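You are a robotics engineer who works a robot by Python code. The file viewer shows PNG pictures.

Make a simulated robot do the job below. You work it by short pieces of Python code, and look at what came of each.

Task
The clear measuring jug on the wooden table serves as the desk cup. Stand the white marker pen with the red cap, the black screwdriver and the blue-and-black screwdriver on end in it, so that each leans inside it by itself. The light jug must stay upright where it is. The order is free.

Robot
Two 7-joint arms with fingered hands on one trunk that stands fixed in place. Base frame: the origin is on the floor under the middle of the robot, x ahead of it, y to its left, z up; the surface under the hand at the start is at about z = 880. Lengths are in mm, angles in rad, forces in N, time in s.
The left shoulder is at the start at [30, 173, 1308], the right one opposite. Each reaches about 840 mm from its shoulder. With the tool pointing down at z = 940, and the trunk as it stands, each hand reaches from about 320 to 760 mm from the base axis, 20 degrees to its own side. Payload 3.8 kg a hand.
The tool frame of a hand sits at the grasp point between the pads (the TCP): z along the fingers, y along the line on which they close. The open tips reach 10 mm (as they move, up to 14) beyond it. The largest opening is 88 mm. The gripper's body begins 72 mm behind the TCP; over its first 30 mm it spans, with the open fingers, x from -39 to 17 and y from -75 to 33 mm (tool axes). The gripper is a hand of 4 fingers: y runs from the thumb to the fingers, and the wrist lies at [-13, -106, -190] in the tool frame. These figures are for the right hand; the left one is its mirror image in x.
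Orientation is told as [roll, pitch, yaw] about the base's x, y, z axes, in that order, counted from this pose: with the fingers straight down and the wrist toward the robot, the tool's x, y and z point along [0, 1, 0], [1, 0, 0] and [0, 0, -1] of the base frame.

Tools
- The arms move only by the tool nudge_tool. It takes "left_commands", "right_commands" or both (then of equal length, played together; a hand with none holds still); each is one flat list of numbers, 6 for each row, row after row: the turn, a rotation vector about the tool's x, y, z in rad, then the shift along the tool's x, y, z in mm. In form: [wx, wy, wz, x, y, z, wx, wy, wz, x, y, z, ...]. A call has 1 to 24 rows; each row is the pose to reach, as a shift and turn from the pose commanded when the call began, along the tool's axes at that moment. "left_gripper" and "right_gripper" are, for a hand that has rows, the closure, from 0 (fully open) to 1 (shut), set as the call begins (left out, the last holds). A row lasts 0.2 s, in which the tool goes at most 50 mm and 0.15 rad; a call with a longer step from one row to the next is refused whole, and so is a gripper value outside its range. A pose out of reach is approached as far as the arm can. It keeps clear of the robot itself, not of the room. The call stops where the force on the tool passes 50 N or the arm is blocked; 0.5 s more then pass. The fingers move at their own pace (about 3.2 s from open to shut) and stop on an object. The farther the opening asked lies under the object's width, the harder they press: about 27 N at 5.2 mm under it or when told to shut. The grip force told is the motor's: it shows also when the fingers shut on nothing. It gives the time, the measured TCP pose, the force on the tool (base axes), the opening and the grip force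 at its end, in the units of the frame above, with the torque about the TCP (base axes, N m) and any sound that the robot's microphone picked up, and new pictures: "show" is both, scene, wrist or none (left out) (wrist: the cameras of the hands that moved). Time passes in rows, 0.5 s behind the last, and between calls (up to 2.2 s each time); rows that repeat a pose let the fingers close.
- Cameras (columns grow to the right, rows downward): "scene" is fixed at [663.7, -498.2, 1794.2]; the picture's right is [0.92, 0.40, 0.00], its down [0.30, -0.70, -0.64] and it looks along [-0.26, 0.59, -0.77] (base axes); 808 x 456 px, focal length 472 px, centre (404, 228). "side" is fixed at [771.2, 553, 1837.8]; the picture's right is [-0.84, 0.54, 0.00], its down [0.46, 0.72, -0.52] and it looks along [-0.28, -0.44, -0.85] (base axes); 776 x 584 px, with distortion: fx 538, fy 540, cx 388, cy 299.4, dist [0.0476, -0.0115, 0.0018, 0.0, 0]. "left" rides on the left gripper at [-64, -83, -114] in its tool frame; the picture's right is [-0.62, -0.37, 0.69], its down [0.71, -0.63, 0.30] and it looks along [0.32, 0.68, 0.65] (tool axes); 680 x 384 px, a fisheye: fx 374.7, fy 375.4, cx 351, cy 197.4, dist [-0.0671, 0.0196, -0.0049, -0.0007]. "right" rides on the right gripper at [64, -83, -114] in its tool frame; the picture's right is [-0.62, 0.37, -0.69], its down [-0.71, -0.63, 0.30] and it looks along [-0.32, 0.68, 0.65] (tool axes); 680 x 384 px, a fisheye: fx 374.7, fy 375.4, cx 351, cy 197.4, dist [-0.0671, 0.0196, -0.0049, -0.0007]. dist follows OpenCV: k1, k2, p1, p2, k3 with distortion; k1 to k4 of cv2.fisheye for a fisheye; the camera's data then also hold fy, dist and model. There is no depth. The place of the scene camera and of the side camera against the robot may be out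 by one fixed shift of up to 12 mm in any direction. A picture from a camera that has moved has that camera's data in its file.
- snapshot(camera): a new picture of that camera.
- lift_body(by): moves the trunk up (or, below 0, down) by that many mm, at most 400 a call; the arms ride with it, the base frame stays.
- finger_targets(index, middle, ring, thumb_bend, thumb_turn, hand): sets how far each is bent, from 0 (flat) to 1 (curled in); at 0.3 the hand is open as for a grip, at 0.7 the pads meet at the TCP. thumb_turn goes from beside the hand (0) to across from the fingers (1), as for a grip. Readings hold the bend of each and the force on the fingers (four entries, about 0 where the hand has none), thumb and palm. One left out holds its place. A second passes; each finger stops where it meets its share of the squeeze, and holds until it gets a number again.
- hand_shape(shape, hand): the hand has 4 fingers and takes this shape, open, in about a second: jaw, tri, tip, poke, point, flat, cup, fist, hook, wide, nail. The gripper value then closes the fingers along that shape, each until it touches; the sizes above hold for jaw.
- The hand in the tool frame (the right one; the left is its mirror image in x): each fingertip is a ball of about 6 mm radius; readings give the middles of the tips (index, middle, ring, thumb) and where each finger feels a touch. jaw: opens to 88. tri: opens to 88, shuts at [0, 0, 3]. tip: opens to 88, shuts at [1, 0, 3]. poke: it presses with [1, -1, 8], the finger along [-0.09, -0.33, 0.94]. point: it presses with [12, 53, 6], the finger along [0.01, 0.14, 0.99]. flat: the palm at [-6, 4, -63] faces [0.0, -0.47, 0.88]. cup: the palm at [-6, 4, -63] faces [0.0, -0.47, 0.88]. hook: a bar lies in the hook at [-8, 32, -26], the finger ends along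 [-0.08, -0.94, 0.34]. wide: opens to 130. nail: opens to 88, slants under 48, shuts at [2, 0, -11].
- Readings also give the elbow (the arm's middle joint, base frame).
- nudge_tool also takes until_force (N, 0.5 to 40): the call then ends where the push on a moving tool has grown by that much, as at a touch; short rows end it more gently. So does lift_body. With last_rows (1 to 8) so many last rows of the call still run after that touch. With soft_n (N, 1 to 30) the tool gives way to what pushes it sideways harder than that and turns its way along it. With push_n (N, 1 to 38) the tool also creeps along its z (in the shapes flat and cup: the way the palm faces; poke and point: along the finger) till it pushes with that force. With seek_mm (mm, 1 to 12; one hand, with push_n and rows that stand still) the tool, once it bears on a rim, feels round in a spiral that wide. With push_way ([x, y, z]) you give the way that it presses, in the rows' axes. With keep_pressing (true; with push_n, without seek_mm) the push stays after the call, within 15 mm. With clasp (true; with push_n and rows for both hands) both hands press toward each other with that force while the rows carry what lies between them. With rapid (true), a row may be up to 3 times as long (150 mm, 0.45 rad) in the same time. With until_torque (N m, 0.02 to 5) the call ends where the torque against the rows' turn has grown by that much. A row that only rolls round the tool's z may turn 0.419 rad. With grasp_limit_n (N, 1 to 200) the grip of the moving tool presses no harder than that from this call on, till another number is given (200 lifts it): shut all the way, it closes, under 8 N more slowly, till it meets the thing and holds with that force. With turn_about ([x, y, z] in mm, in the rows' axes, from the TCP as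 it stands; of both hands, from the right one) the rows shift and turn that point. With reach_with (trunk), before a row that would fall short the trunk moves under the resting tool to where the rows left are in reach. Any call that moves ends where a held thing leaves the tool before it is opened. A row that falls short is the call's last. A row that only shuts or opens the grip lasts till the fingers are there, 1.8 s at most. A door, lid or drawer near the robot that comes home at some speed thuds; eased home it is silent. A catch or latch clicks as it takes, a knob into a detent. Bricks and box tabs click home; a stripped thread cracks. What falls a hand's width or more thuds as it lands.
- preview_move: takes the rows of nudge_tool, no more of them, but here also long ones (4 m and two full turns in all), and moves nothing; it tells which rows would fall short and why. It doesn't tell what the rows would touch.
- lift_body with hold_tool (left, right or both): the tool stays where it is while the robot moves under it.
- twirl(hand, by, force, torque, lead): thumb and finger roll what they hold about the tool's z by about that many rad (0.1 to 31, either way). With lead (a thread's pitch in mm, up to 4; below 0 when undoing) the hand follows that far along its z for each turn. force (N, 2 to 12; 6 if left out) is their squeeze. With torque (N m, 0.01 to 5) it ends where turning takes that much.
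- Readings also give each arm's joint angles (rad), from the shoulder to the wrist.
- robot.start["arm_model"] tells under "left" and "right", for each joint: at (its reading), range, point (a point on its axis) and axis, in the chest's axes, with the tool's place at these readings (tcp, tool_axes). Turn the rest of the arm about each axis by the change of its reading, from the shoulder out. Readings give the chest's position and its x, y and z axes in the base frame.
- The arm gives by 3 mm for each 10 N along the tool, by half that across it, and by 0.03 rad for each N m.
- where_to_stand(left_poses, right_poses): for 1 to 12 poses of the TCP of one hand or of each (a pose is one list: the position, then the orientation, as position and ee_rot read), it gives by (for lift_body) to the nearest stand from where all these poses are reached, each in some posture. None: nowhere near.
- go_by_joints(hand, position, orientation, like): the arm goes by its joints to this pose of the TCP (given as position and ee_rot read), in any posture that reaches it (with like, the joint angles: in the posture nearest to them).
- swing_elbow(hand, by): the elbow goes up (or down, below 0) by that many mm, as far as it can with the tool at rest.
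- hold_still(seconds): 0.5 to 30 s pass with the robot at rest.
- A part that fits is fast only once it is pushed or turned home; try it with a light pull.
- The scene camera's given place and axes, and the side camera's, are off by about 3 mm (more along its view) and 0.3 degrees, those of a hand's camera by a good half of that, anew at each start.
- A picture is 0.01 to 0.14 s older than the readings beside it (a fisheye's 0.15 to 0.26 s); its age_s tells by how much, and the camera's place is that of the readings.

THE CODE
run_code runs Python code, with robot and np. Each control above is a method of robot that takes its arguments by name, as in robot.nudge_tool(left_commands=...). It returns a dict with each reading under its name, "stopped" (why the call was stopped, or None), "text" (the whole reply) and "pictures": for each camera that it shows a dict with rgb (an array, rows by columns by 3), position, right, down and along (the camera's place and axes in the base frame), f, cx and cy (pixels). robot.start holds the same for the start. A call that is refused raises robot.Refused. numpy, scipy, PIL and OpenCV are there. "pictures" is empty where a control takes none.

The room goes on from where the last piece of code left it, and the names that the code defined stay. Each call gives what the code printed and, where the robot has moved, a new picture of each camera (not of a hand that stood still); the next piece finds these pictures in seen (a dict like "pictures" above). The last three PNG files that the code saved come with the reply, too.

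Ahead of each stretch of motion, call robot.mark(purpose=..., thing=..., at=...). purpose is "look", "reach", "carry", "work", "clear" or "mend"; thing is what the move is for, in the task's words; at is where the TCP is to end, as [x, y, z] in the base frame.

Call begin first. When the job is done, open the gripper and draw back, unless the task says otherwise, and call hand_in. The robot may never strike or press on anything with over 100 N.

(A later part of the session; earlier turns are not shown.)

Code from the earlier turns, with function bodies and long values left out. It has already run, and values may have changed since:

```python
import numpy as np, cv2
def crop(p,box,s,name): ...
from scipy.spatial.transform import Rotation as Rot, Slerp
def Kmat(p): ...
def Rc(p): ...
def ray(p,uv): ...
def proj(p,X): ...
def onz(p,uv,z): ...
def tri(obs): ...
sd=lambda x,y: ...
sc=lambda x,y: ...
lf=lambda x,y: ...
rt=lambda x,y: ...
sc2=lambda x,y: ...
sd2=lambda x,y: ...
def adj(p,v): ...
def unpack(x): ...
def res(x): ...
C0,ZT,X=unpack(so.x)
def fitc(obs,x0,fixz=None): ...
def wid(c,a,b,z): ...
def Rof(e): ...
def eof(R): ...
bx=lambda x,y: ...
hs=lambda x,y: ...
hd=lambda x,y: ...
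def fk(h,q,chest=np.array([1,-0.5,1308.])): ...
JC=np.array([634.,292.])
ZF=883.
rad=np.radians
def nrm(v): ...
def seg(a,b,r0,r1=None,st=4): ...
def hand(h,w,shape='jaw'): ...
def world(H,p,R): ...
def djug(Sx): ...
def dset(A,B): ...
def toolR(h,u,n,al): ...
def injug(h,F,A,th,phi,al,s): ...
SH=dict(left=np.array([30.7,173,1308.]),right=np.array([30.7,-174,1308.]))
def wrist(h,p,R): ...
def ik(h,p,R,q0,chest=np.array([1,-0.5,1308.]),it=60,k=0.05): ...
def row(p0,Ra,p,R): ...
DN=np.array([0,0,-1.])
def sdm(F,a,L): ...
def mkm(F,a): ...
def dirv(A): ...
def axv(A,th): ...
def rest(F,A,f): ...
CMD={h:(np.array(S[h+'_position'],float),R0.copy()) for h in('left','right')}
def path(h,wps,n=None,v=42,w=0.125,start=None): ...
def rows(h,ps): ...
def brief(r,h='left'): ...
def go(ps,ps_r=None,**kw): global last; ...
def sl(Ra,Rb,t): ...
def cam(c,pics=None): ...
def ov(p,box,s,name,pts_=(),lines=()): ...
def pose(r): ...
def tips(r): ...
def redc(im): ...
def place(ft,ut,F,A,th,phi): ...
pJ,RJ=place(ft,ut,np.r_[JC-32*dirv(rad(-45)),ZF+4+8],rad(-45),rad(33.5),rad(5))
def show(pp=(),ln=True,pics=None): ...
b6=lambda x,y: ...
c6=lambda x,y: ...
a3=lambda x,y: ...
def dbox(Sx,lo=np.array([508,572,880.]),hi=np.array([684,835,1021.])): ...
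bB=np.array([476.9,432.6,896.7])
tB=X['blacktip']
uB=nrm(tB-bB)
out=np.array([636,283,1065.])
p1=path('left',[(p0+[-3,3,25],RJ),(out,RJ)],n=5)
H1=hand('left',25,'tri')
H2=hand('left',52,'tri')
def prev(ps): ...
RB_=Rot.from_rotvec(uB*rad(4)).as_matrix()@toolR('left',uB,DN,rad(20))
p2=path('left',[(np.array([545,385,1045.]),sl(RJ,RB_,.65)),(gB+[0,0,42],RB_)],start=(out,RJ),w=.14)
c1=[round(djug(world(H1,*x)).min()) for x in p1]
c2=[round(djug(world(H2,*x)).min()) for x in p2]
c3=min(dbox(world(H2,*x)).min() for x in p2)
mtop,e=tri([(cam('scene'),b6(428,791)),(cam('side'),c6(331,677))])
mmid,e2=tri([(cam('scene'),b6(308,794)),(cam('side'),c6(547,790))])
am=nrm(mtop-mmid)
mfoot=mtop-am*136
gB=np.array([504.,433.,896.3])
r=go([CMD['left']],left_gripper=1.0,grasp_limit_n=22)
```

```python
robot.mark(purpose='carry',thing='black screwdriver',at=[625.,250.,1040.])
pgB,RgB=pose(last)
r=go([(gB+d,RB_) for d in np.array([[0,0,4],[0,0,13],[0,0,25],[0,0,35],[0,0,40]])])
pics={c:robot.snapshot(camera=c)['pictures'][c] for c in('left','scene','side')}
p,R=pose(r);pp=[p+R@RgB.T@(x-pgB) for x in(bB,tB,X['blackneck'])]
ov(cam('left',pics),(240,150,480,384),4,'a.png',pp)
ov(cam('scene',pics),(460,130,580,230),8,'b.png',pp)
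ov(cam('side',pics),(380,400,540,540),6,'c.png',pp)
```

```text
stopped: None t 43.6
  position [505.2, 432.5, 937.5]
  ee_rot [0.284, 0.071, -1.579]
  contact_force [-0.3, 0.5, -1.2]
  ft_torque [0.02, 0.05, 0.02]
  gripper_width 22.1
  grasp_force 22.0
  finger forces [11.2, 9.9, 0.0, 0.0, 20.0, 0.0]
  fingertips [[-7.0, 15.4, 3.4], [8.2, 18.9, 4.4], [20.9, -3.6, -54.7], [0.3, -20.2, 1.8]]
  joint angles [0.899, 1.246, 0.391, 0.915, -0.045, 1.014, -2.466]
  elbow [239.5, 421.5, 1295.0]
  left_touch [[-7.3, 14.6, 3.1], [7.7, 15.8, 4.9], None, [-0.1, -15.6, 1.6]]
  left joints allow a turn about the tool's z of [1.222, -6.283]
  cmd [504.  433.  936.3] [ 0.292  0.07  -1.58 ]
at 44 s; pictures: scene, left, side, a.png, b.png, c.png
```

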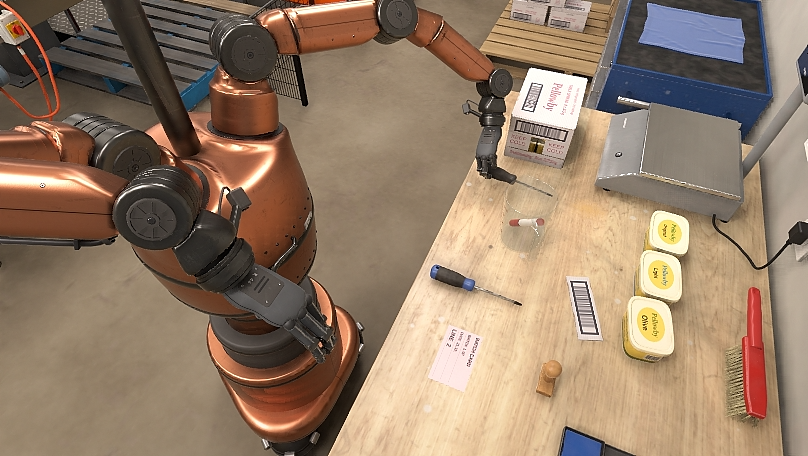

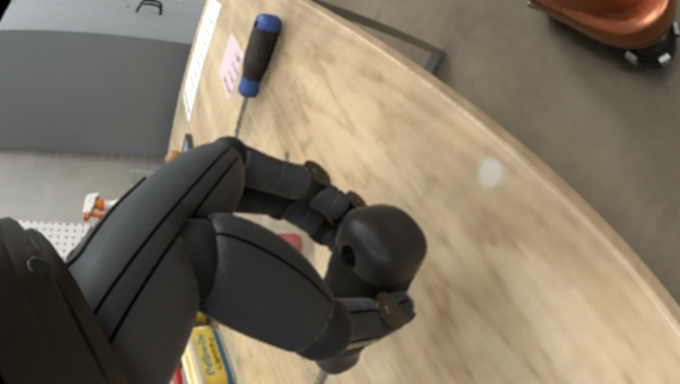

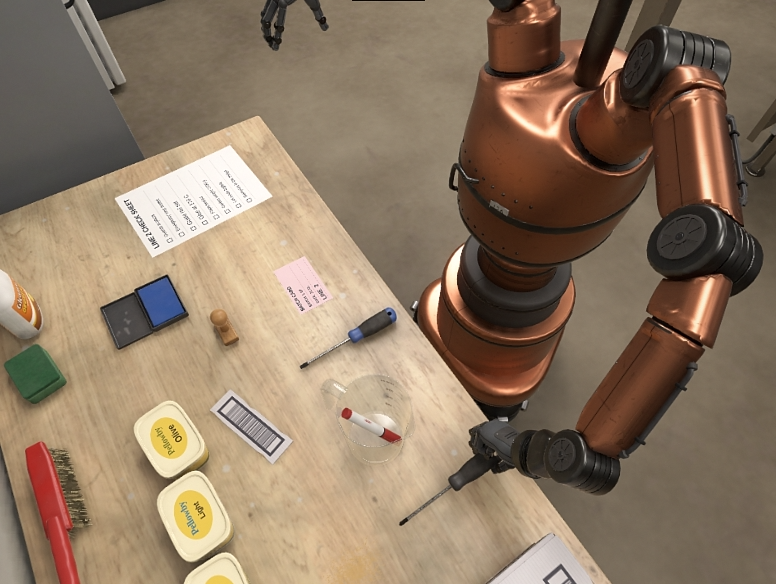

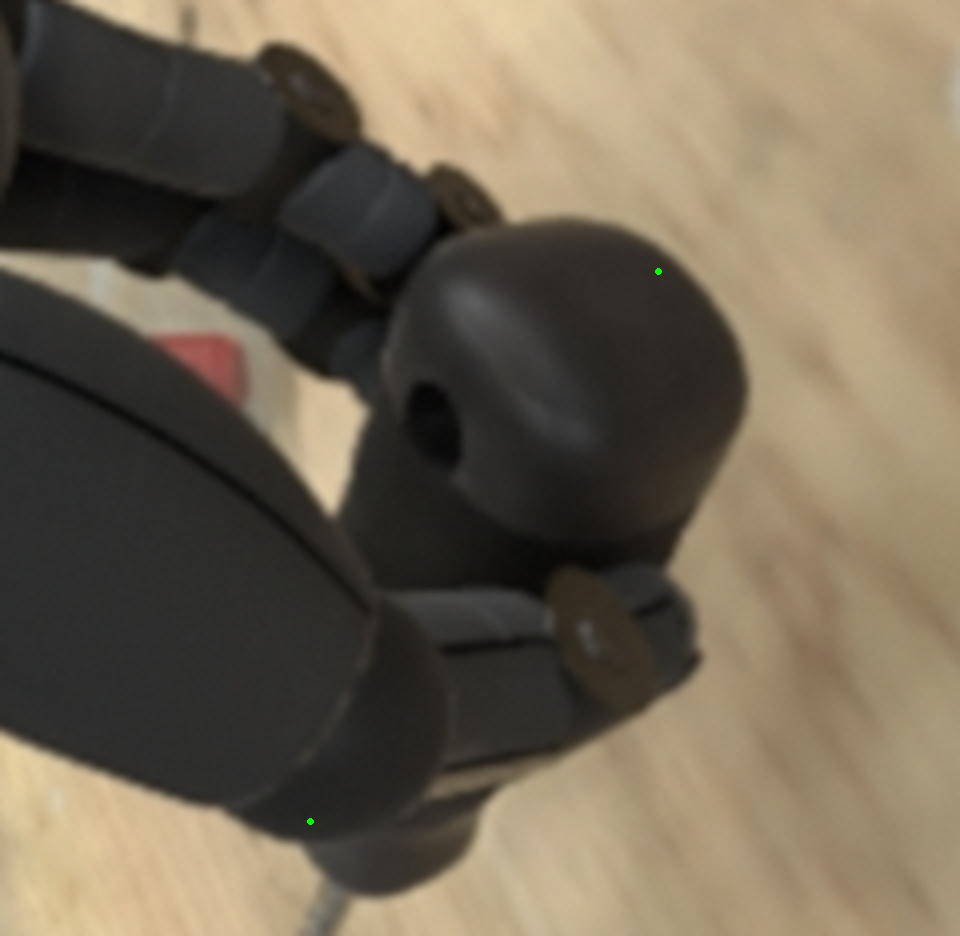

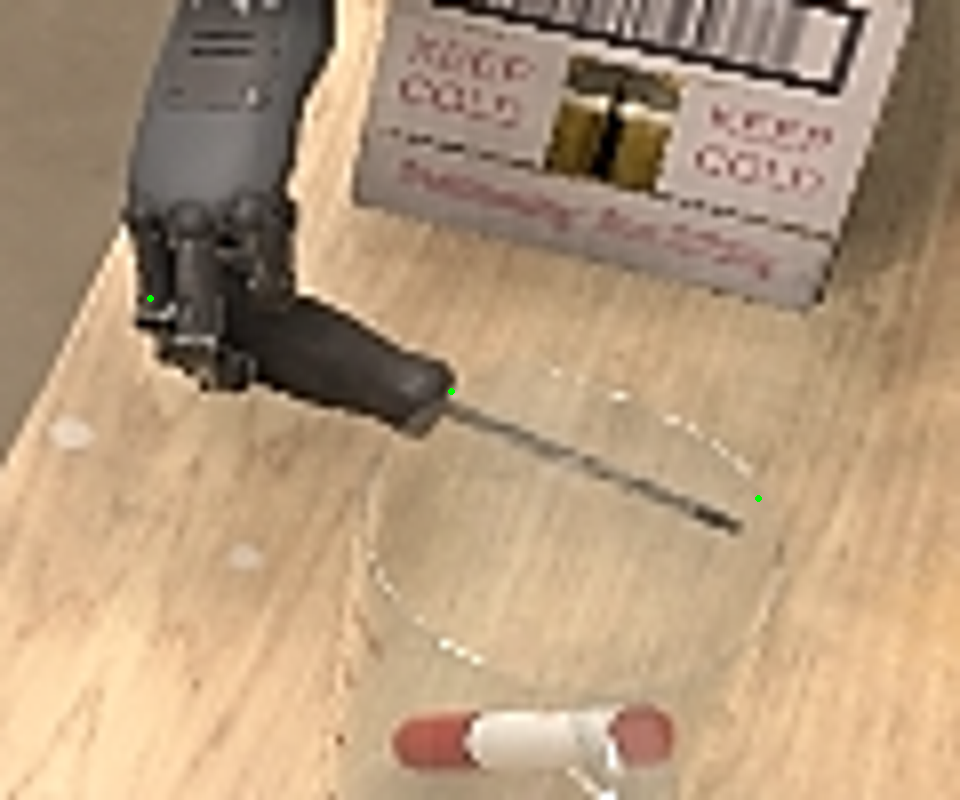

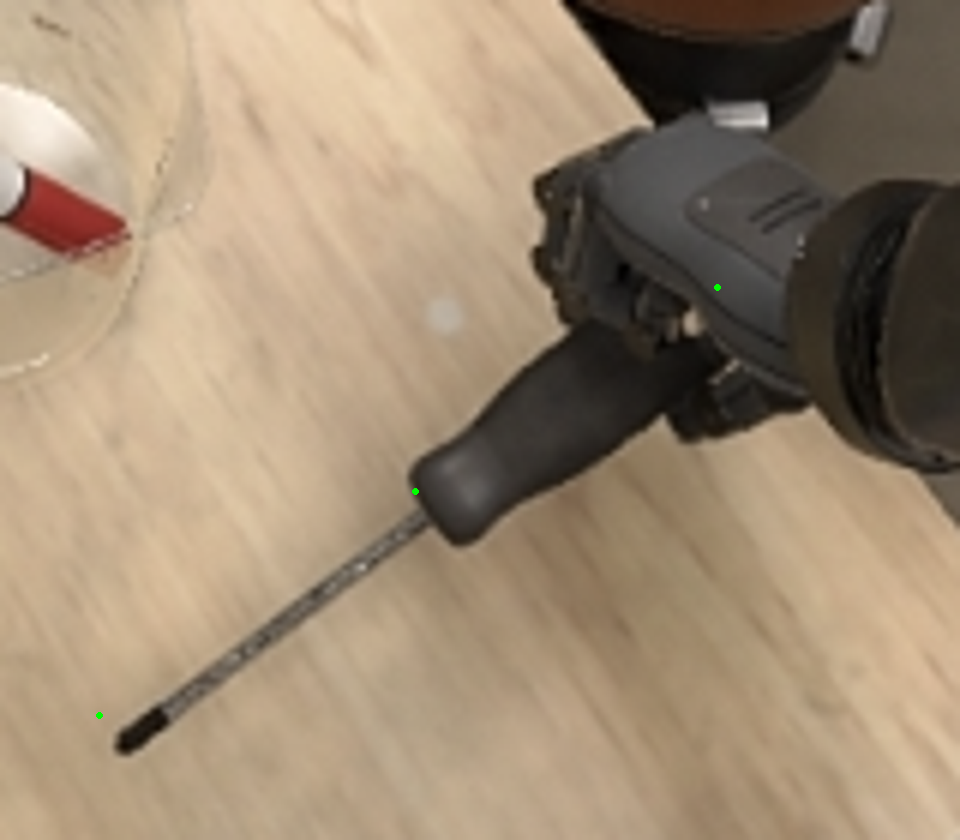

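```python
p,R=pose(last)
tp,e=tri([(cam('scene',pics),(460+742/8,130+529/8)),(cam('side',pics),(380+117/6,400+750/6))]);nk,e2=tri([(cam('scene',pics),(460+443/8,130+403/8)),(cam('side',pics),(380+430/6,400+517/6))])
ft=R.T@(tp-p);ut=nrm(R.T@(tp-nk));print(tp,e,e2,ft,ut,np.degrees(np.arcsin(ut[2])),ft-ut*177)
ut=nrm(ft-[0,-1,1.]);RB=48.5
def sdm(F,a,L):
    F=np.array(F,float);h=L-103;k=1 if L<210 else 1.08
    prof=[(3,3),(h,3),(h+9,11.5*k),(h+22,10*k),(h+55,15*k),(h+75,14.5*k),(L-12,14*k)]
    return np.vstack([seg(F+a*s0,F+a*s1,r0,r1) for (s0,r0),(s1,r1) in zip(prof,prof[1:])])
M=mkm(mfoot,am)
def cand(L):
    o=[]
    for B in range(-180,180,10):
        F=np.r_[JC+43*dirv(rad(B)),ZF]
        for dA in (-15,-10,-5,0,5,10,15):
            A=rad(B+180+dA);th=rad(31 if abs(dA)<12 else 30);Sx=sdm(F,axv(A,th),L)
            o.append((B,dA,(B+dA)%360-180,dset(Sx,M),Sx))
    return o
ca=cand(204)
for B in range(-180,180,10): print(B,(B)%360-180,[round(c[3]) for c in ca if c[0]==B])
```

```text
[680.11  438.728 905.199] [0.0, 0.0] [0.2, 0.2] [158.669  -5.352  80.444] [ 0.894 -0.003  0.448] 26.63868765890757 [ 0.458 -4.76   1.084]
-180 0 [-3, -4, -1, -1, -1, -1, 0]
-170 10 [-4, -3, -1, 0, 0, 0, 1]
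-160 20 [-4, -2, -1, -1, 0, 1, 2]
-150 30 [-3, -2, -2, -1, 0, 1, 4]
-140 40 [-3, -4, -2, -1, 0, 2, 4]
-130 50 [-5, -5, -3, -2, 0, 2, 5]
-120 60 [-6, -6, -4, -2, 0, 2, 5]
-110 70 [-8, -7, -5, -3, 0, 2, 5]
-100 80 [-10, -8, -6, -4, -1, 2, 5]
-90 90 [-11, -9, -7, -4, -2, 1, 4]
-80 100 [-9, -11, -8, -5, -2, 0, 4]
-70 110 [-8, -10, -9, -6, -3, 0, 3]
-60 120 [-7, -9, -9, -7, -4, -1, 2]
-50 130 [-5, -7, -9, -8, -5, -2, 1]
-40 140 [-3, -6, -9, -9, -7, -4, -1]
-30 150 [-2, -5, -8, -10, -8, -5, -2]
-20 160 [-1, -4, -7, -10, -9, -6, -4]
-10 170 [0, -3, -6, -9, -9, -7, -5]
0 -180 [0, -3, -5, -8, -9, -9, -7]
10 -170 [1, -2, -5, -7, -9, -10, -8]
20 -160 [2, -1, -4, -6, -8, -10, -10]
30 -150 [2, -1, -3, -5, -8, -9, -10]
40 -140 [2, -1, -3, -5, -7, -8, -8]
50 -130 [1, -1, -3, -4, -6, -7, -6]
60 -120 [1, -1, -2, -3, -5, -6, -5]
70 -110 [0, -2, -3, -3, -4, -4, -3]
80 -100 [-1, -2, -3, -3, -3, -3, -4]
90 -90 [-2, -4, -3, -3, -3, -3, -4]
100 -80 [-4, -5, -5, -4, -3, -4, -3]
110 -70 [-6, -6, -6, -5, -4, -3, -1]
120 -60 [-8, -8, -8, -7, -5, -4, -2]
130 -50 [-11, -11, -11, -10, -9, -8, -8]
140 -40 [-7, -7, -8, -9, -10, -10, -11]
150 -30 [-1, -2, -3, -5, -6, -7, -7]
160 -20 [1, -2, -2, -3, -4, -4, -4]
170 -10 [-1, -3, -2, -1, -2, -3, -2]
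at 44 s; pictures: none, as the robot has not moved
```

```python
def rest2(F,A,L):
    lo,hi=15,40
    for i in range(8):
        m=(lo+hi)/2;Sx=sdm(F,axv(A,rad(m)),L)
        if djug(Sx[Sx[:,2]>950]).min()<0: hi=m
        else: lo=m
    return rad(lo)
def cand(L):
    o=[]
    for B in range(-180,180,10):
        F=np.r_[JC+44*dirv(rad(B)),ZF]
        for dA in range(-24,25,4):
            A=rad(B+180+dA);th=rest2(F,A,L);Sx=sdm(F,axv(A,th),L);d=dset(Sx,M)
            if d>-1.5:o.append((B,dA,(B+dA)%360-180,round(d,1),round(np.degrees(th),1),Sx))
    return o
ca=cand(204);cb=cand(215);res_=[]
for a_ in ca:
    for b_ in cb:
        if abs((a_[2]-b_[2]+180)%360-180)<60: continue
        d=dset(a_[5],b_[5]);c=min(d,a_[3],b_[3])
        res_.append((c-0.06*(abs(a_[1])+abs(b_[1])),round(d,1),a_[:5],b_[:5]))
res_.sort(key=lambda x:-x[0])
f=lambda t:[float(x) for x in t]
for x in res_[:12]: print(round(x[0],1),x[1],f(x[2]),f(x[3]))
print()
for x in [x for x in res_ if -140<=x[2][2]<=60 and -140<=x[3][2]<=60][:20]: print(round(x[0],1),x[1],f(x[2]),f(x[3]))
```

```text
4.9 8.6 [-70.0, 24.0, 134.0, 8.7, 28.7] [-150.0, 24.0, 54.0, 7.8, 28.1]
4.9 10.2 [-60.0, 24.0, 144.0, 7.5, 28.7] [-140.0, 20.0, 60.0, 7.8, 28.8]
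4.6 11.8 [-60.0, 24.0, 144.0, 7.5, 28.7] [-150.0, 24.0, 54.0, 7.8, 28.1]
4.6 8.6 [-60.0, 24.0, 144.0, 7.5, 28.7] [-140.0, 24.0, 64.0, 9.5, 28.1]
4.6 7.2 [-60.0, 24.0, 144.0, 7.5, 28.7] [-130.0, 20.0, 70.0, 8.4, 28.8]
4.6 7.2 [-70.0, 24.0, 134.0, 8.7, 28.7] [-140.0, 20.0, 60.0, 7.8, 28.8]
4.4 8.3 [-150.0, 24.0, 54.0, 7.3, 28.7] [-60.0, 24.0, 144.0, 7.4, 28.1]
4.3 22.8 [20.0, -24.0, 176.0, 7.2, 28.7] [170.0, -24.0, -34.0, 7.3, 28.1]
4.3 21.9 [30.0, -24.0, -174.0, 7.2, 28.7] [170.0, -24.0, -34.0, 7.3, 28.1]
4.2 23.4 [10.0, -24.0, 166.0, 7.1, 28.7] [170.0, -24.0, -34.0, 7.3, 28.1]
4.1 20.6 [40.0, -24.0, -164.0, 7.0, 28.7] [170.0, -24.0, -34.0, 7.3, 28.1]
4.1 9.0 [-60.0, 24.0, 144.0, 7.5, 28.7] [-130.0, 16.0, 66.0, 6.5, 29.4]

2.6 9.2 [-140.0, 16.0, 56.0, 5.6, 29.8] [110.0, 24.0, -46.0, 5.0, 28.1]
2.5 6.8 [-150.0, 16.0, 46.0, 4.9, 29.8] [110.0, 24.0, -46.0, 5.0, 28.1]
2.5 5.7 [110.0, 24.0, -46.0, 4.9, 28.7] [-140.0, 16.0, 56.0, 6.1, 29.4]
2.4 10.6 [-150.0, 20.0, 50.0, 6.1, 29.3] [110.0, 24.0, -46.0, 5.0, 28.1]
2.4 12.9 [-140.0, 20.0, 60.0, 7.3, 29.3] [110.0, 24.0, -46.0, 5.0, 28.1]
2.3 7.0 [110.0, 24.0, -46.0, 4.9, 28.7] [-150.0, 20.0, 50.0, 6.6, 28.8]
2.3 9.7 [110.0, 24.0, -46.0, 4.9, 28.7] [-140.0, 20.0, 60.0, 7.8, 28.8]
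2.1 11.8 [-160.0, 24.0, 44.0, 5.6, 28.7] [110.0, 24.0, -46.0, 5.0, 28.1]
2.1 14.3 [-150.0, 24.0, 54.0, 7.3, 28.7] [110.0, 24.0, -46.0, 5.0, 28.1]
2.0 8.3 [110.0, 24.0, -46.0, 4.9, 28.7] [-160.0, 24.0, 44.0, 6.2, 28.1]
2.0 11.0 [110.0, 24.0, -46.0, 4.9, 28.7] [-150.0, 24.0, 54.0, 7.8, 28.1]
1.9 7.8 [-160.0, 20.0, 40.0, 4.5, 29.3] [110.0, 24.0, -46.0, 5.0, 28.1]
1.7 5.5 [-140.0, 12.0, 52.0, 3.9, 30.3] [110.0, 24.0, -46.0, 5.0, 28.1]
1.6 5.3 [110.0, 24.0, -46.0, 4.9, 28.7] [-170.0, 24.0, 34.0, 4.5, 28.1]
1.6 7.9 [160.0, -20.0, -40.0, 5.6, 29.3] [60.0, -20.0, -140.0, 4.0, 28.8]
1.6 3.6 [-150.0, 12.0, 42.0, 3.5, 30.3] [110.0, 20.0, -50.0, 3.5, 28.8]
1.6 5.7 [-140.0, 12.0, 52.0, 3.9, 30.3] [110.0, 20.0, -50.0, 3.5, 28.8]
1.5 7.7 [-140.0, 12.0, 52.0, 3.9, 30.3] [100.0, 24.0, -56.0, 3.7, 28.1]
1.5 4.2 [110.0, 24.0, -46.0, 4.9, 28.7] [-160.0, 20.0, 40.0, 4.9, 28.8]
1.4 7.0 [160.0, -24.0, -44.0, 6.7, 28.7] [60.0, -20.0, -140.0, 4.0, 28.8]
at 44 s; pictures: none, as the robot has not moved
```

```python
Ho=hand('left',42,'tri')
ftb=np.array([0,-1,1.])+ut*187
for x in [x for x in res_ if -160<=x[2][2]<=-100 and -45<=x[3][2]<=50][:25]:
    b_=x[3];o=[]
    for phi in(-20,0,20):
        pp_,RR_=place(ftb,ut,np.r_[JC+43*dirv(rad(b_[0])),ZF],rad(b_[2]),rad(b_[4]-1),rad(phi));Hh=world(Ho,pp_,RR_)
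        o.append((round(djug(Hh).min()),round(dset(Hh,x[2][5]))))
    print(round(x[0],1),x[1],f(x[2][:5]) if 0 else f(x[2]),f(x[3]),o) if False else None
    break
```

```text
Traceback (most recent call last):
  File "code35", line 8, in <module>
    o.append((round(djug(Hh).min()),round(dset(Hh,x[2][5]))))
                                                  ~~~~^^^
IndexError: tuple index out of range
at 44 s; pictures: none, as the robot has not moved
```

```python
cad={c[:2]:c[5] for c in ca}
for x in [x for x in res_ if -160<=x[2][2]<=-100 and -45<=x[3][2]<=50][:40]:
    b_=x[3];o=[]
    for phi in(-20,0,20):
        pp_,RR_=place(ftb,ut,np.r_[JC+43*dirv(rad(b_[0])),ZF],rad(b_[2]),rad(b_[4]-1),rad(phi));Hh=world(Ho,pp_,RR_)
        o.append((round(djug(Hh).min()),round(dset(Hh,cad[x[2][:2]]))))
    print(round(x[0],1),x[1],f(x[2]),f(x[3]),o)
for phi in (0,15,30,45):
    pJ,RJ=place(ft,ut,np.r_[JC+42*dirv(rad(60)),ZF],rad(-138),rad(28),rad(phi))
    q,e,Ps=ik('left',pJ,RJ,last['left_joint angles']);print(phi,pJ,q,round(e,4),Ps[5].round(),np.linalg.norm(Ps[5]-SH['left']).round(),djug(world(Ho,pJ,RJ)).min())
```

```text
3.3 16.6 [50.0, -24.0, -154.0, 6.2, 28.7] [160.0, -24.0, -44.0, 6.7, 28.1] [(9, 24), (15, 19), (13, 20)]
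3.3 18.8 [50.0, -24.0, -154.0, 6.2, 28.7] [170.0, -24.0, -34.0, 7.3, 28.1] [(9, 26), (15, 23), (13, 21)]
3.2 16.5 [50.0, -24.0, -154.0, 6.2, 28.7] [160.0, -20.0, -40.0, 5.8, 28.8] [(8, 27), (14, 22), (12, 22)]
2.5 14.8 [40.0, -20.0, -160.0, 4.9, 29.3] [160.0, -20.0, -40.0, 5.8, 28.8] [(8, 27), (14, 23), (12, 23)]
2.3 15.1 [40.0, -20.0, -160.0, 4.9, 29.3] [160.0, -24.0, -44.0, 6.7, 28.1] [(9, 24), (15, 20), (13, 20)]
2.3 17.2 [40.0, -20.0, -160.0, 4.9, 29.3] [170.0, -24.0, -34.0, 7.3, 28.1] [(9, 26), (15, 25), (13, 22)]
2.2 14.5 [40.0, -20.0, -160.0, 4.9, 29.3] [160.0, -16.0, -36.0, 4.4, 29.4] [(6, 29), (13, 26), (10, 25)]
2.2 13.0 [50.0, -20.0, -150.0, 4.5, 29.3] [160.0, -16.0, -36.0, 4.4, 29.4] [(6, 28), (13, 22), (10, 23)]
2.1 12.9 [50.0, -20.0, -150.0, 4.5, 29.3] [160.0, -20.0, -40.0, 5.8, 28.8] [(8, 25), (14, 19), (12, 20)]
2.1 14.5 [60.0, -24.0, -144.0, 4.7, 28.7] [160.0, -20.0, -40.0, 5.8, 28.8] [(8, 25), (14, 18), (12, 18)]
2.0 16.4 [50.0, -24.0, -154.0, 6.2, 28.7] [160.0, -16.0, -36.0, 4.4, 29.4] [(6, 29), (13, 25), (10, 25)]
2.0 14.8 [60.0, -24.0, -144.0, 4.7, 28.7] [160.0, -16.0, -36.0, 4.4, 29.4] [(6, 28), (13, 21), (10, 22)]
1.9 16.6 [40.0, -20.0, -160.0, 4.9, 29.3] [170.0, -20.0, -30.0, 4.3, 28.8] [(8, 29), (14, 27), (12, 24)]
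1.9 14.8 [50.0, -20.0, -150.0, 4.5, 29.3] [170.0, -20.0, -30.0, 4.3, 28.8] [(8, 27), (14, 23), (12, 23)]
1.9 12.9 [50.0, -20.0, -150.0, 4.5, 29.3] [160.0, -24.0, -44.0, 6.7, 28.1] [(9, 23), (15, 15), (13, 16)]
1.9 15.1 [50.0, -20.0, -150.0, 4.5, 29.3] [170.0, -24.0, -34.0, 7.3, 28.1] [(9, 24), (15, 20), (13, 20)]
1.8 14.3 [60.0, -24.0, -144.0, 4.7, 28.7] [160.0, -24.0, -44.0, 6.7, 28.1] [(9, 22), (15, 14), (13, 14)]
1.8 16.6 [60.0, -24.0, -144.0, 4.7, 28.7] [170.0, -24.0, -34.0, 7.3, 28.1] [(9, 24), (15, 19), (13, 20)]
1.7 18.4 [50.0, -24.0, -154.0, 6.2, 28.7] [170.0, -20.0, -30.0, 4.3, 28.8] [(8, 28), (14, 26), (12, 23)]
1.7 16.5 [60.0, -24.0, -144.0, 4.7, 28.7] [170.0, -20.0, -30.0, 4.3, 28.8] [(8, 27), (14, 22), (12, 22)]
1.3 11.3 [60.0, -20.0, -140.0, 3.5, 29.3] [160.0, -16.0, -36.0, 4.4, 29.4] [(6, 27), (13, 18), (10, 17)]
1.2 18.8 [40.0, -20.0, -160.0, 4.9, 29.3] [-180.0, -24.0, -24.0, 3.8, 28.1] [(9, 29), (15, 29), (13, 24)]
1.2 17.2 [50.0, -20.0, -150.0, 4.5, 29.3] [-180.0, -24.0, -24.0, 3.8, 28.1] [(9, 26), (15, 25), (13, 22)]
1.1 3.0 [50.0, -20.0, -150.0, 4.5, 29.3] [-140.0, 8.0, 48.0, 2.8, 30.1] [(4, 28), (9, 25), (8, 31)]
1.1 3.2 [60.0, -20.0, -140.0, 3.5, 29.3] [-140.0, 8.0, 48.0, 2.8, 30.1] [(4, 30), (9, 29), (8, 30)]
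1.1 10.9 [60.0, -20.0, -140.0, 3.5, 29.3] [160.0, -20.0, -40.0, 5.8, 28.8] [(8, 24), (14, 15), (12, 13)]
1.1 12.9 [60.0, -20.0, -140.0, 3.5, 29.3] [170.0, -20.0, -30.0, 4.3, 28.8] [(8, 25), (14, 19), (12, 20)]
1.0 3.0 [40.0, -20.0, -160.0, 4.9, 29.3] [-150.0, 8.0, 38.0, 2.7, 30.1] [(4, 28), (9, 25), (8, 31)]
1.0 3.2 [50.0, -20.0, -150.0, 4.5, 29.3] [-150.0, 8.0, 38.0, 2.7, 30.1] [(4, 30), (9, 29), (8, 30)]
1.0 3.1 [60.0, -20.0, -140.0, 3.5, 29.3] [-150.0, 8.0, 38.0, 2.7, 30.1] [(4, 32), (9, 32), (8, 31)]
1.0 13.0 [70.0, -24.0, -134.0, 3.4, 28.7] [160.0, -16.0, -36.0, 4.4, 29.4] [(6, 26), (13, 17), (10, 15)]
1.0 11.1 [40.0, -16.0, -156.0, 2.9, 29.8] [160.0, -16.0, -36.0, 4.4, 29.4] [(6, 28), (13, 23), (10, 24)]
0.9 20.6 [50.0, -24.0, -154.0, 6.2, 28.7] [-180.0, -24.0, -24.0, 3.8, 28.1] [(9, 28), (15, 28), (13, 23)]
0.9 18.8 [60.0, -24.0, -144.0, 4.7, 28.7] [-180.0, -24.0, -24.0, 3.8, 28.1] [(9, 26), (15, 23), (13, 21)]
0.9 4.1 [50.0, -24.0, -154.0, 6.2, 28.7] [-140.0, 8.0, 48.0, 2.8, 30.1] [(4, 26), (9, 22), (8, 30)]
0.9 5.9 [60.0, -24.0, -144.0, 4.7, 28.7] [-140.0, 8.0, 48.0, 2.8, 30.1] [(4, 29), (9, 26), (8, 30)]
0.9 5.9 [70.0, -24.0, -134.0, 3.4, 28.7] [-140.0, 8.0, 48.0, 2.8, 30.1] [(4, 31), (9, 30), (8, 30)]
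0.9 15.1 [60.0, -20.0, -140.0, 3.5, 29.3] [-180.0, -24.0, -24.0, 3.8, 28.1] [(9, 24), (15, 20), (13, 20)]
0.9 10.6 [60.0, -20.0, -140.0, 3.5, 29.3] [160.0, -24.0, -44.0, 6.7, 28.1] [(9, 21), (15, 11), (13, 9)]
0.9 12.9 [60.0, -20.0, -140.0, 3.5, 29.3] [170.0, -24.0, -34.0, 7.3, 28.1] [(9, 23), (15, 15), (13, 16)]
0 [ 594.156  272.244 1040.554] [ 0.472  1.558  0.289  0.113  0.189  1.645 -1.103] 0.0918 [ 588.  422. 1192.] 621.0 5.182390711332493
15 [ 594.13   272.574 1040.661] [ 0.613  1.372  0.366  0.574  0.313  1.266 -1.142] 0.0 [ 565.  445. 1171.] 615.0 2.6703289910387475
30 [ 594.022  272.896 1040.733] [ 0.786  1.231  0.482  1.014  0.476  0.891 -1.281] 0.0 [ 515.  443. 1151.] 576.0 1.664561296032355
45 [ 593.837  273.19  1040.764] [ 0.978  1.23   0.673  1.288  0.659  0.595 -1.499] 0.0 [ 468.  429. 1127.] 538.0 1.6104855278150385
at 44 s; pictures: none, as the robot has not moved
```

```python
Ho=hand('left',37,'tri');Hc=hand('left',23,'tri')
FB=np.r_[JC+42*dirv(rad(56)),ZF]
for th in (26,27,28):
  for phi in (20,30):
    pJ,RJ=place(ft,ut,FB,rad(-144),rad(th),rad(phi));Sx=sdm(FB,-RJ@ut,204)
    print(th,phi,djug(world(Ho,pJ,RJ)).min().round(1),djug(Sx[Sx[:,2]>950]).min().round(1),dset(Sx,M).round(1),np.linalg.norm(wrist('left',pJ,RJ)-SH['left']).round())
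pJ,RJ=place(ft,ut,FB,rad(-144),rad(27),rad(25))
up=pJ+np.r_[-12*dirv(rad(56)),168]
pa=path('left',[(np.array([520,415,1100.]),sl(RB_,RJ,.3)),(np.array([560,345,1195.]),sl(RB_,RJ,.72)),(up,RJ)],v=36,w=.11)
c=[(round(djug(sdm(p+R@ft,-R@ut,204)).min()),round(dbox(np.vstack([sdm(p+R@ft,-R@ut,204),world(Hc,p,R)])).min()),int((p+R@ft)[2])) for p,R in pa];print(len(pa),c)
if prev(pa+[(pJ,RJ)]) and min(x[0] for x in c)>18 and min(x[1] for x in c)>25 and len(pa)<=24:
    robot.mark(purpose='carry',thing='black screwdriver',at=[float(x) for x in pJ])
    r=go(pa)
    p,R=pose(r);pics={c:robot.snapshot(camera=c)['pictures'][c] for c in('left','scene','side')};show([p+R@ft,p+R@(ft-ut*101),p+R@(ft-ut*204)],pics=pics)
```

```text
26 20 4.6 8.0 5.2 629.0
26 30 3.0 8.1 5.2 604.0
27 20 3.2 5.3 4.3 624.0
27 30 2.0 5.3 4.3 600.0
28 20 2.3 2.5 3.5 620.0
28 30 1.6 2.5 3.5 595.0
16 [(91, 70, 916), (91, 80, 936), (88, 103, 965), (84, 117, 990), (84, 116, 1011), (89, 117, 1027), (91, 121, 1039), (91, 129, 1049), (87, 141, 1058), (80, 155, 1063), (69, 170, 1065), (54, 186, 1062), (39, 206, 1059), (30, 229, 1056), (33, 246, 1052), (38, 255, 1050)]
every row is in reach
left fingertips at the last pose, as now bent (base frame): [[603.0, 264.0, 1047.0], [613.0, 271.0, 1038.0], [613.0, 327.0, 1071.0], [577.0, 288.0, 1036.0]]
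stopped: None t 47.1
  position [587.7, 267.9, 1209.6]
  ee_rot [-0.672, -0.206, -0.577]
  contact_force [-0.3, -0.5, -1.5]
  ft_torque [0.0, 0.02, -0.02]
  gripper_width 22.1
  grasp_force 22.4
  finger forces [10.5, 11.3, 0.0, 0.0, 20.6, 0.1]
  fingertips [[-6.2, 15.3, 2.5], [8.2, 18.9, 4.4], [20.9, -3.6, -54.7], [0.6, -19.6, 1.5]]
  joint angles [0.634, 0.962, 0.408, 0.948, 0.435, 1.22, -1.026]
  elbow [265.1, 375.8, 1407.1]
  left_touch [[-7.2, 14.8, 2.8], [8.4, 16.4, 4.3], None, [1.0, -16.4, 1.7]]
  left joints allow a turn about the tool's z of [0.349, -2.269]
  cmd [ 586.603  269.588 1210.129] [-0.67  -0.21  -0.571]
at 47 s; pictures: scene, left, side, a.png, b.png, c.png
```

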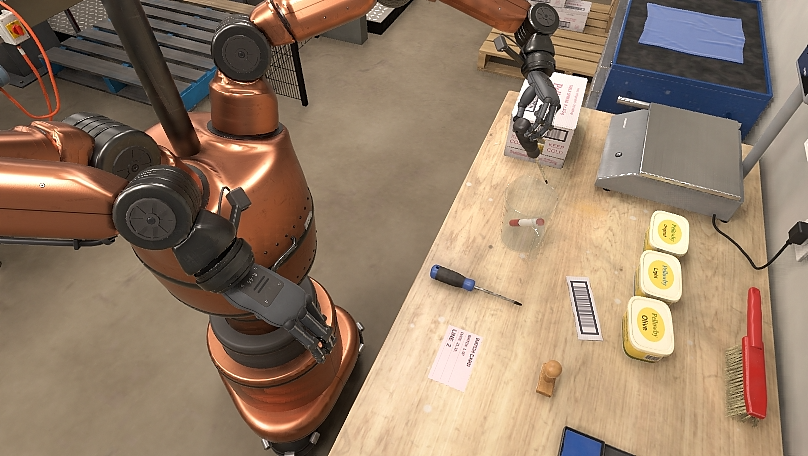

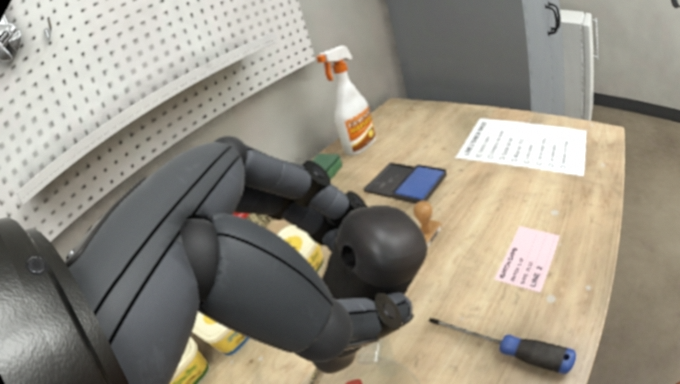

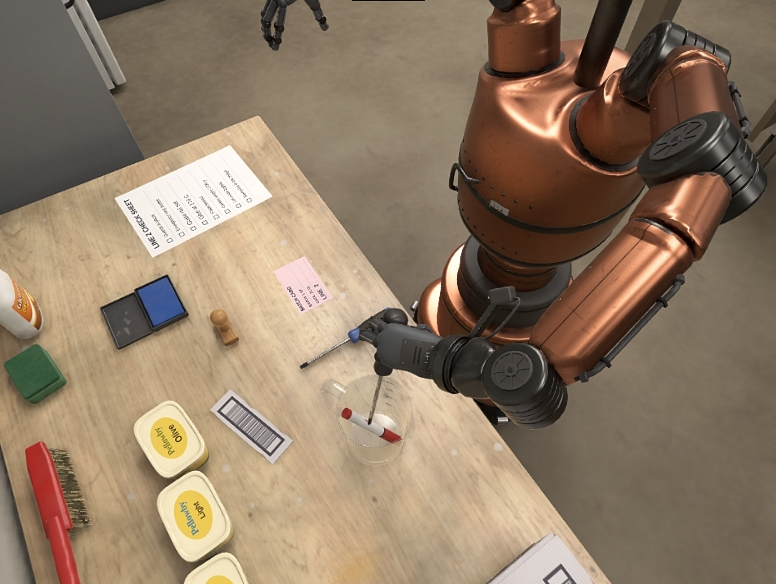

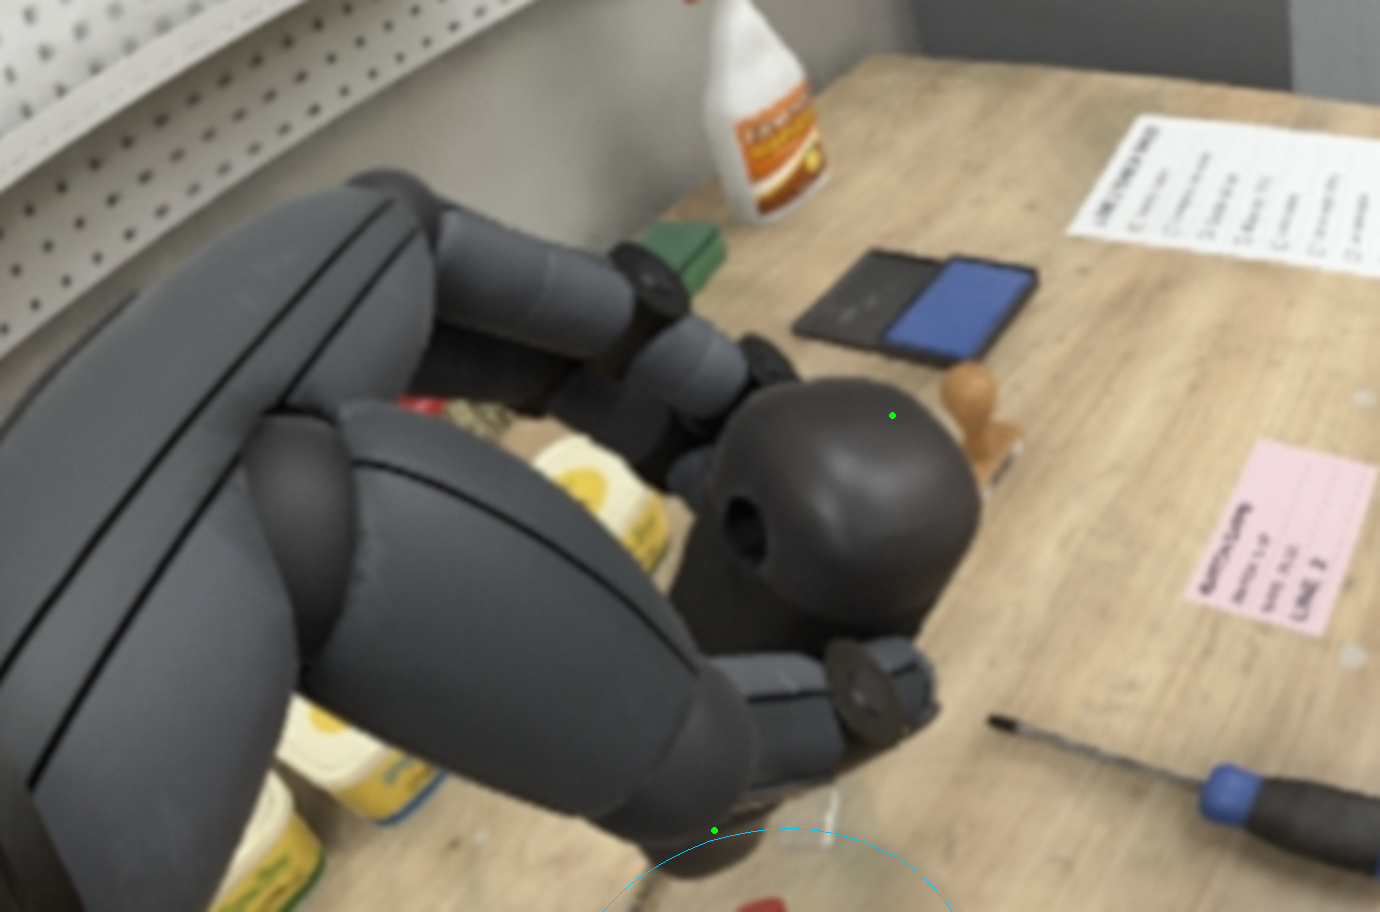

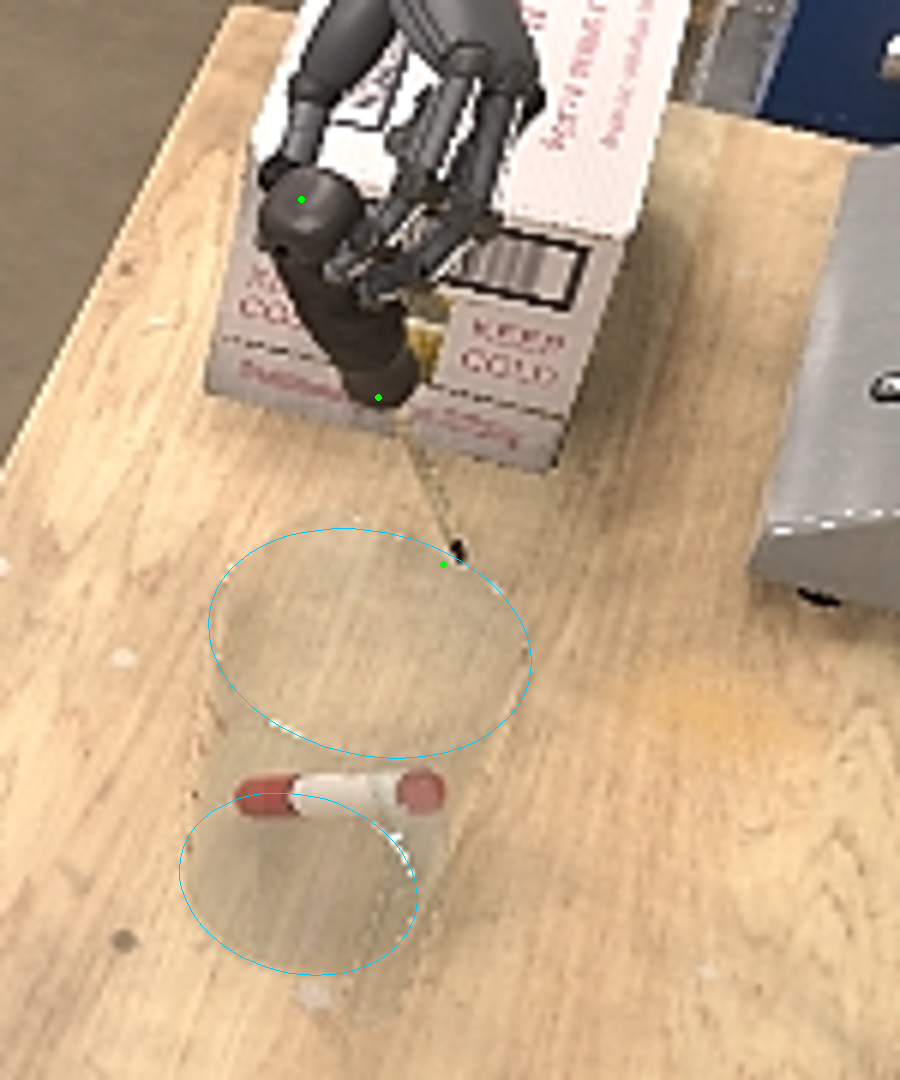

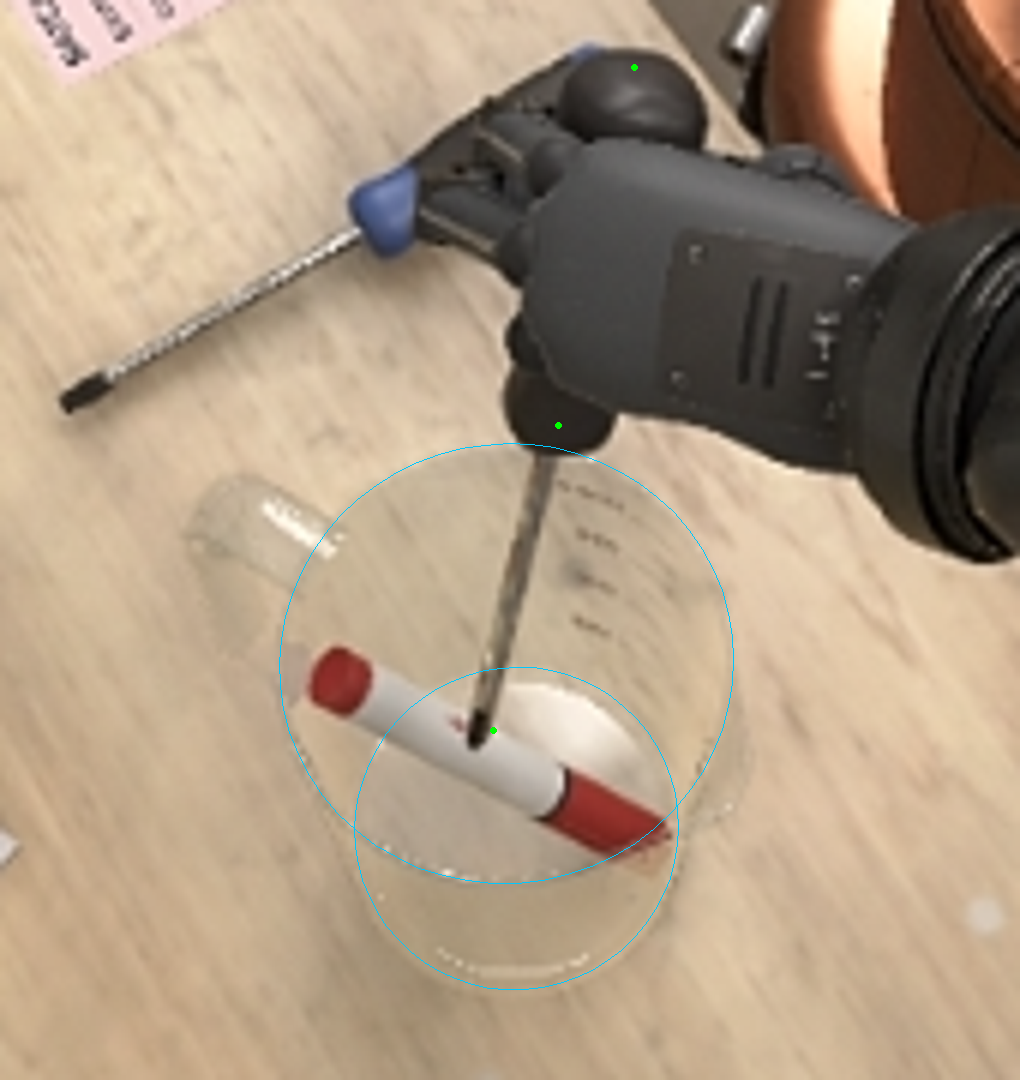

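```python
p,R=pose(last)
tp,e=tri([(cam('scene',pics),b6(461,563)),(cam('side',pics),c6(474,748))]);print(tp,e,tp-(p+R@ft))
pc,Rcm=CMD['left'];ft=Rcm.T@(tp-pc);g0=Rcm.T@(p+[2,1,0]-pc)+[0,-1,1];ut=nrm(ft-g0);print(ft,np.linalg.norm(ft-g0))
FB=np.r_[JC+41.5*dirv(rad(56)),ZF]
pJ,RJ=place(ft,ut,FB,rad(-144),rad(27),rad(25));print(pJ)
pa=path('left',[(pJ+np.r_[-2*dirv(rad(56)),60],RJ),(pJ+[0,0,13],RJ)],n=9)
c=[(round(djug(sdm(p+R@ft,-R@ut,204)).min()),round(dset(sdm(p+R@ft,-R@ut,204),M))) for p,R in pa];print(c)
if max(e)<2 and prev(pa+[(pJ-[0,0,4],RJ)]):
    r=go(pa)
    if not r['stopped']: r=go([(pJ+[0,0,z],RJ) for z in (10,7,5,3,1.5,0,-1.5,-3,-4)],until_force=2)
    p,R=pose(r);pics={c:robot.snapshot(camera=c)['pictures'][c] for c in('left','scene','side')};show([p+R@ft,p+R@(ft-ut*101),p+R@(ft-ut*204)],pics=pics)
```

```text
[ 657.652  316.5   1051.501] [0.4, 0.4] [6.2   1.693 1.31 ]
[161.807   0.608  78.928] 178.09749701141735
[ 589.737  279.634 1043.224]
[(30, 71), (22, 62), (18, 51), (16, 40), (13, 31), (11, 24), (8, 16), (6, 11), (6, 9)]
every row is in reach
left fingertips at the last pose, as now bent (base frame): [[599.0, 265.0, 1044.0], [610.0, 271.0, 1035.0], [610.0, 327.0, 1067.0], [574.0, 288.0, 1033.0]]
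stopped: None t 49.3
  position [590.2, 279.9, 1055.6]
  ee_rot [-0.683, -0.198, -0.557]
  contact_force [0.1, -0.6, -0.9]
  ft_torque [0.02, 0.04, -0.02]
  gripper_width 21.8
  grasp_force 21.2
  finger forces [10.3, 11.5, 0.0, 0.0, 20.2, 0.0]
  fingertips [[-7.7, 14.6, 2.8], [6.8, 21.1, 4.1], [20.9, -3.6, -54.7], [2.3, -20.2, 1.9]]
  joint angles [0.672, 1.312, 0.38, 0.7, 0.407, 1.213, -1.178]
  elbow [289.5, 367.2, 1295.8]
  left_touch [[-7.1, 12.8, 3.6], [6.6, 17.3, 4.2], None, [2.1, -16.4, 2.0]]
  left joints allow a turn about the tool's z of [0.0, -2.269]
  cmd [ 589.737  279.634 1056.224] [-0.685 -0.198 -0.555]
stopped: stopped in row 9 (left hand): the force on the tool changed by as much as was asked; the commanded pose now lies on the row's line, as far along as the tool got t 51.9
  position [591.2, 278.7, 1039.8]
  ee_rot [-0.683, -0.2, -0.557]
  contact_force [-0.1, 0.4, 0.0]
  ft_torque [-0.03, 0.05, 0.02]
  gripper_width 21.7
  grasp_force 22.0
  finger forces [10.8, 11.0, 0.0, 0.0, 19.5, 0.1]
  fingertips [[-7.7, 14.6, 2.8], [7.1, 18.9, 3.5], [20.9, -3.6, -54.7], [0.7, -20.0, 2.0]]
  joint angles [0.665, 1.367, 0.377, 0.632, 0.401, 1.23, -1.183]
  elbow [292.7, 364.3, 1277.1]
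  left_touch [[-7.8, 14.6, 2.4], [7.6, 15.8, 4.7], None, [0.9, -15.2, 1.8]]
  left joints allow a turn about the tool's z of [0.0, -2.269]
  stopped in row 9 (left hand) the force on the tool changed by as much as was asked; the commanded pose now lies on the row's line, as far along as the tool got
  cmd [ 589.737  279.634 1039.224] [-0.685 -0.198 -0.555]
at 52 s; pictures: scene, left, side, a.png, b.png, c.png
```

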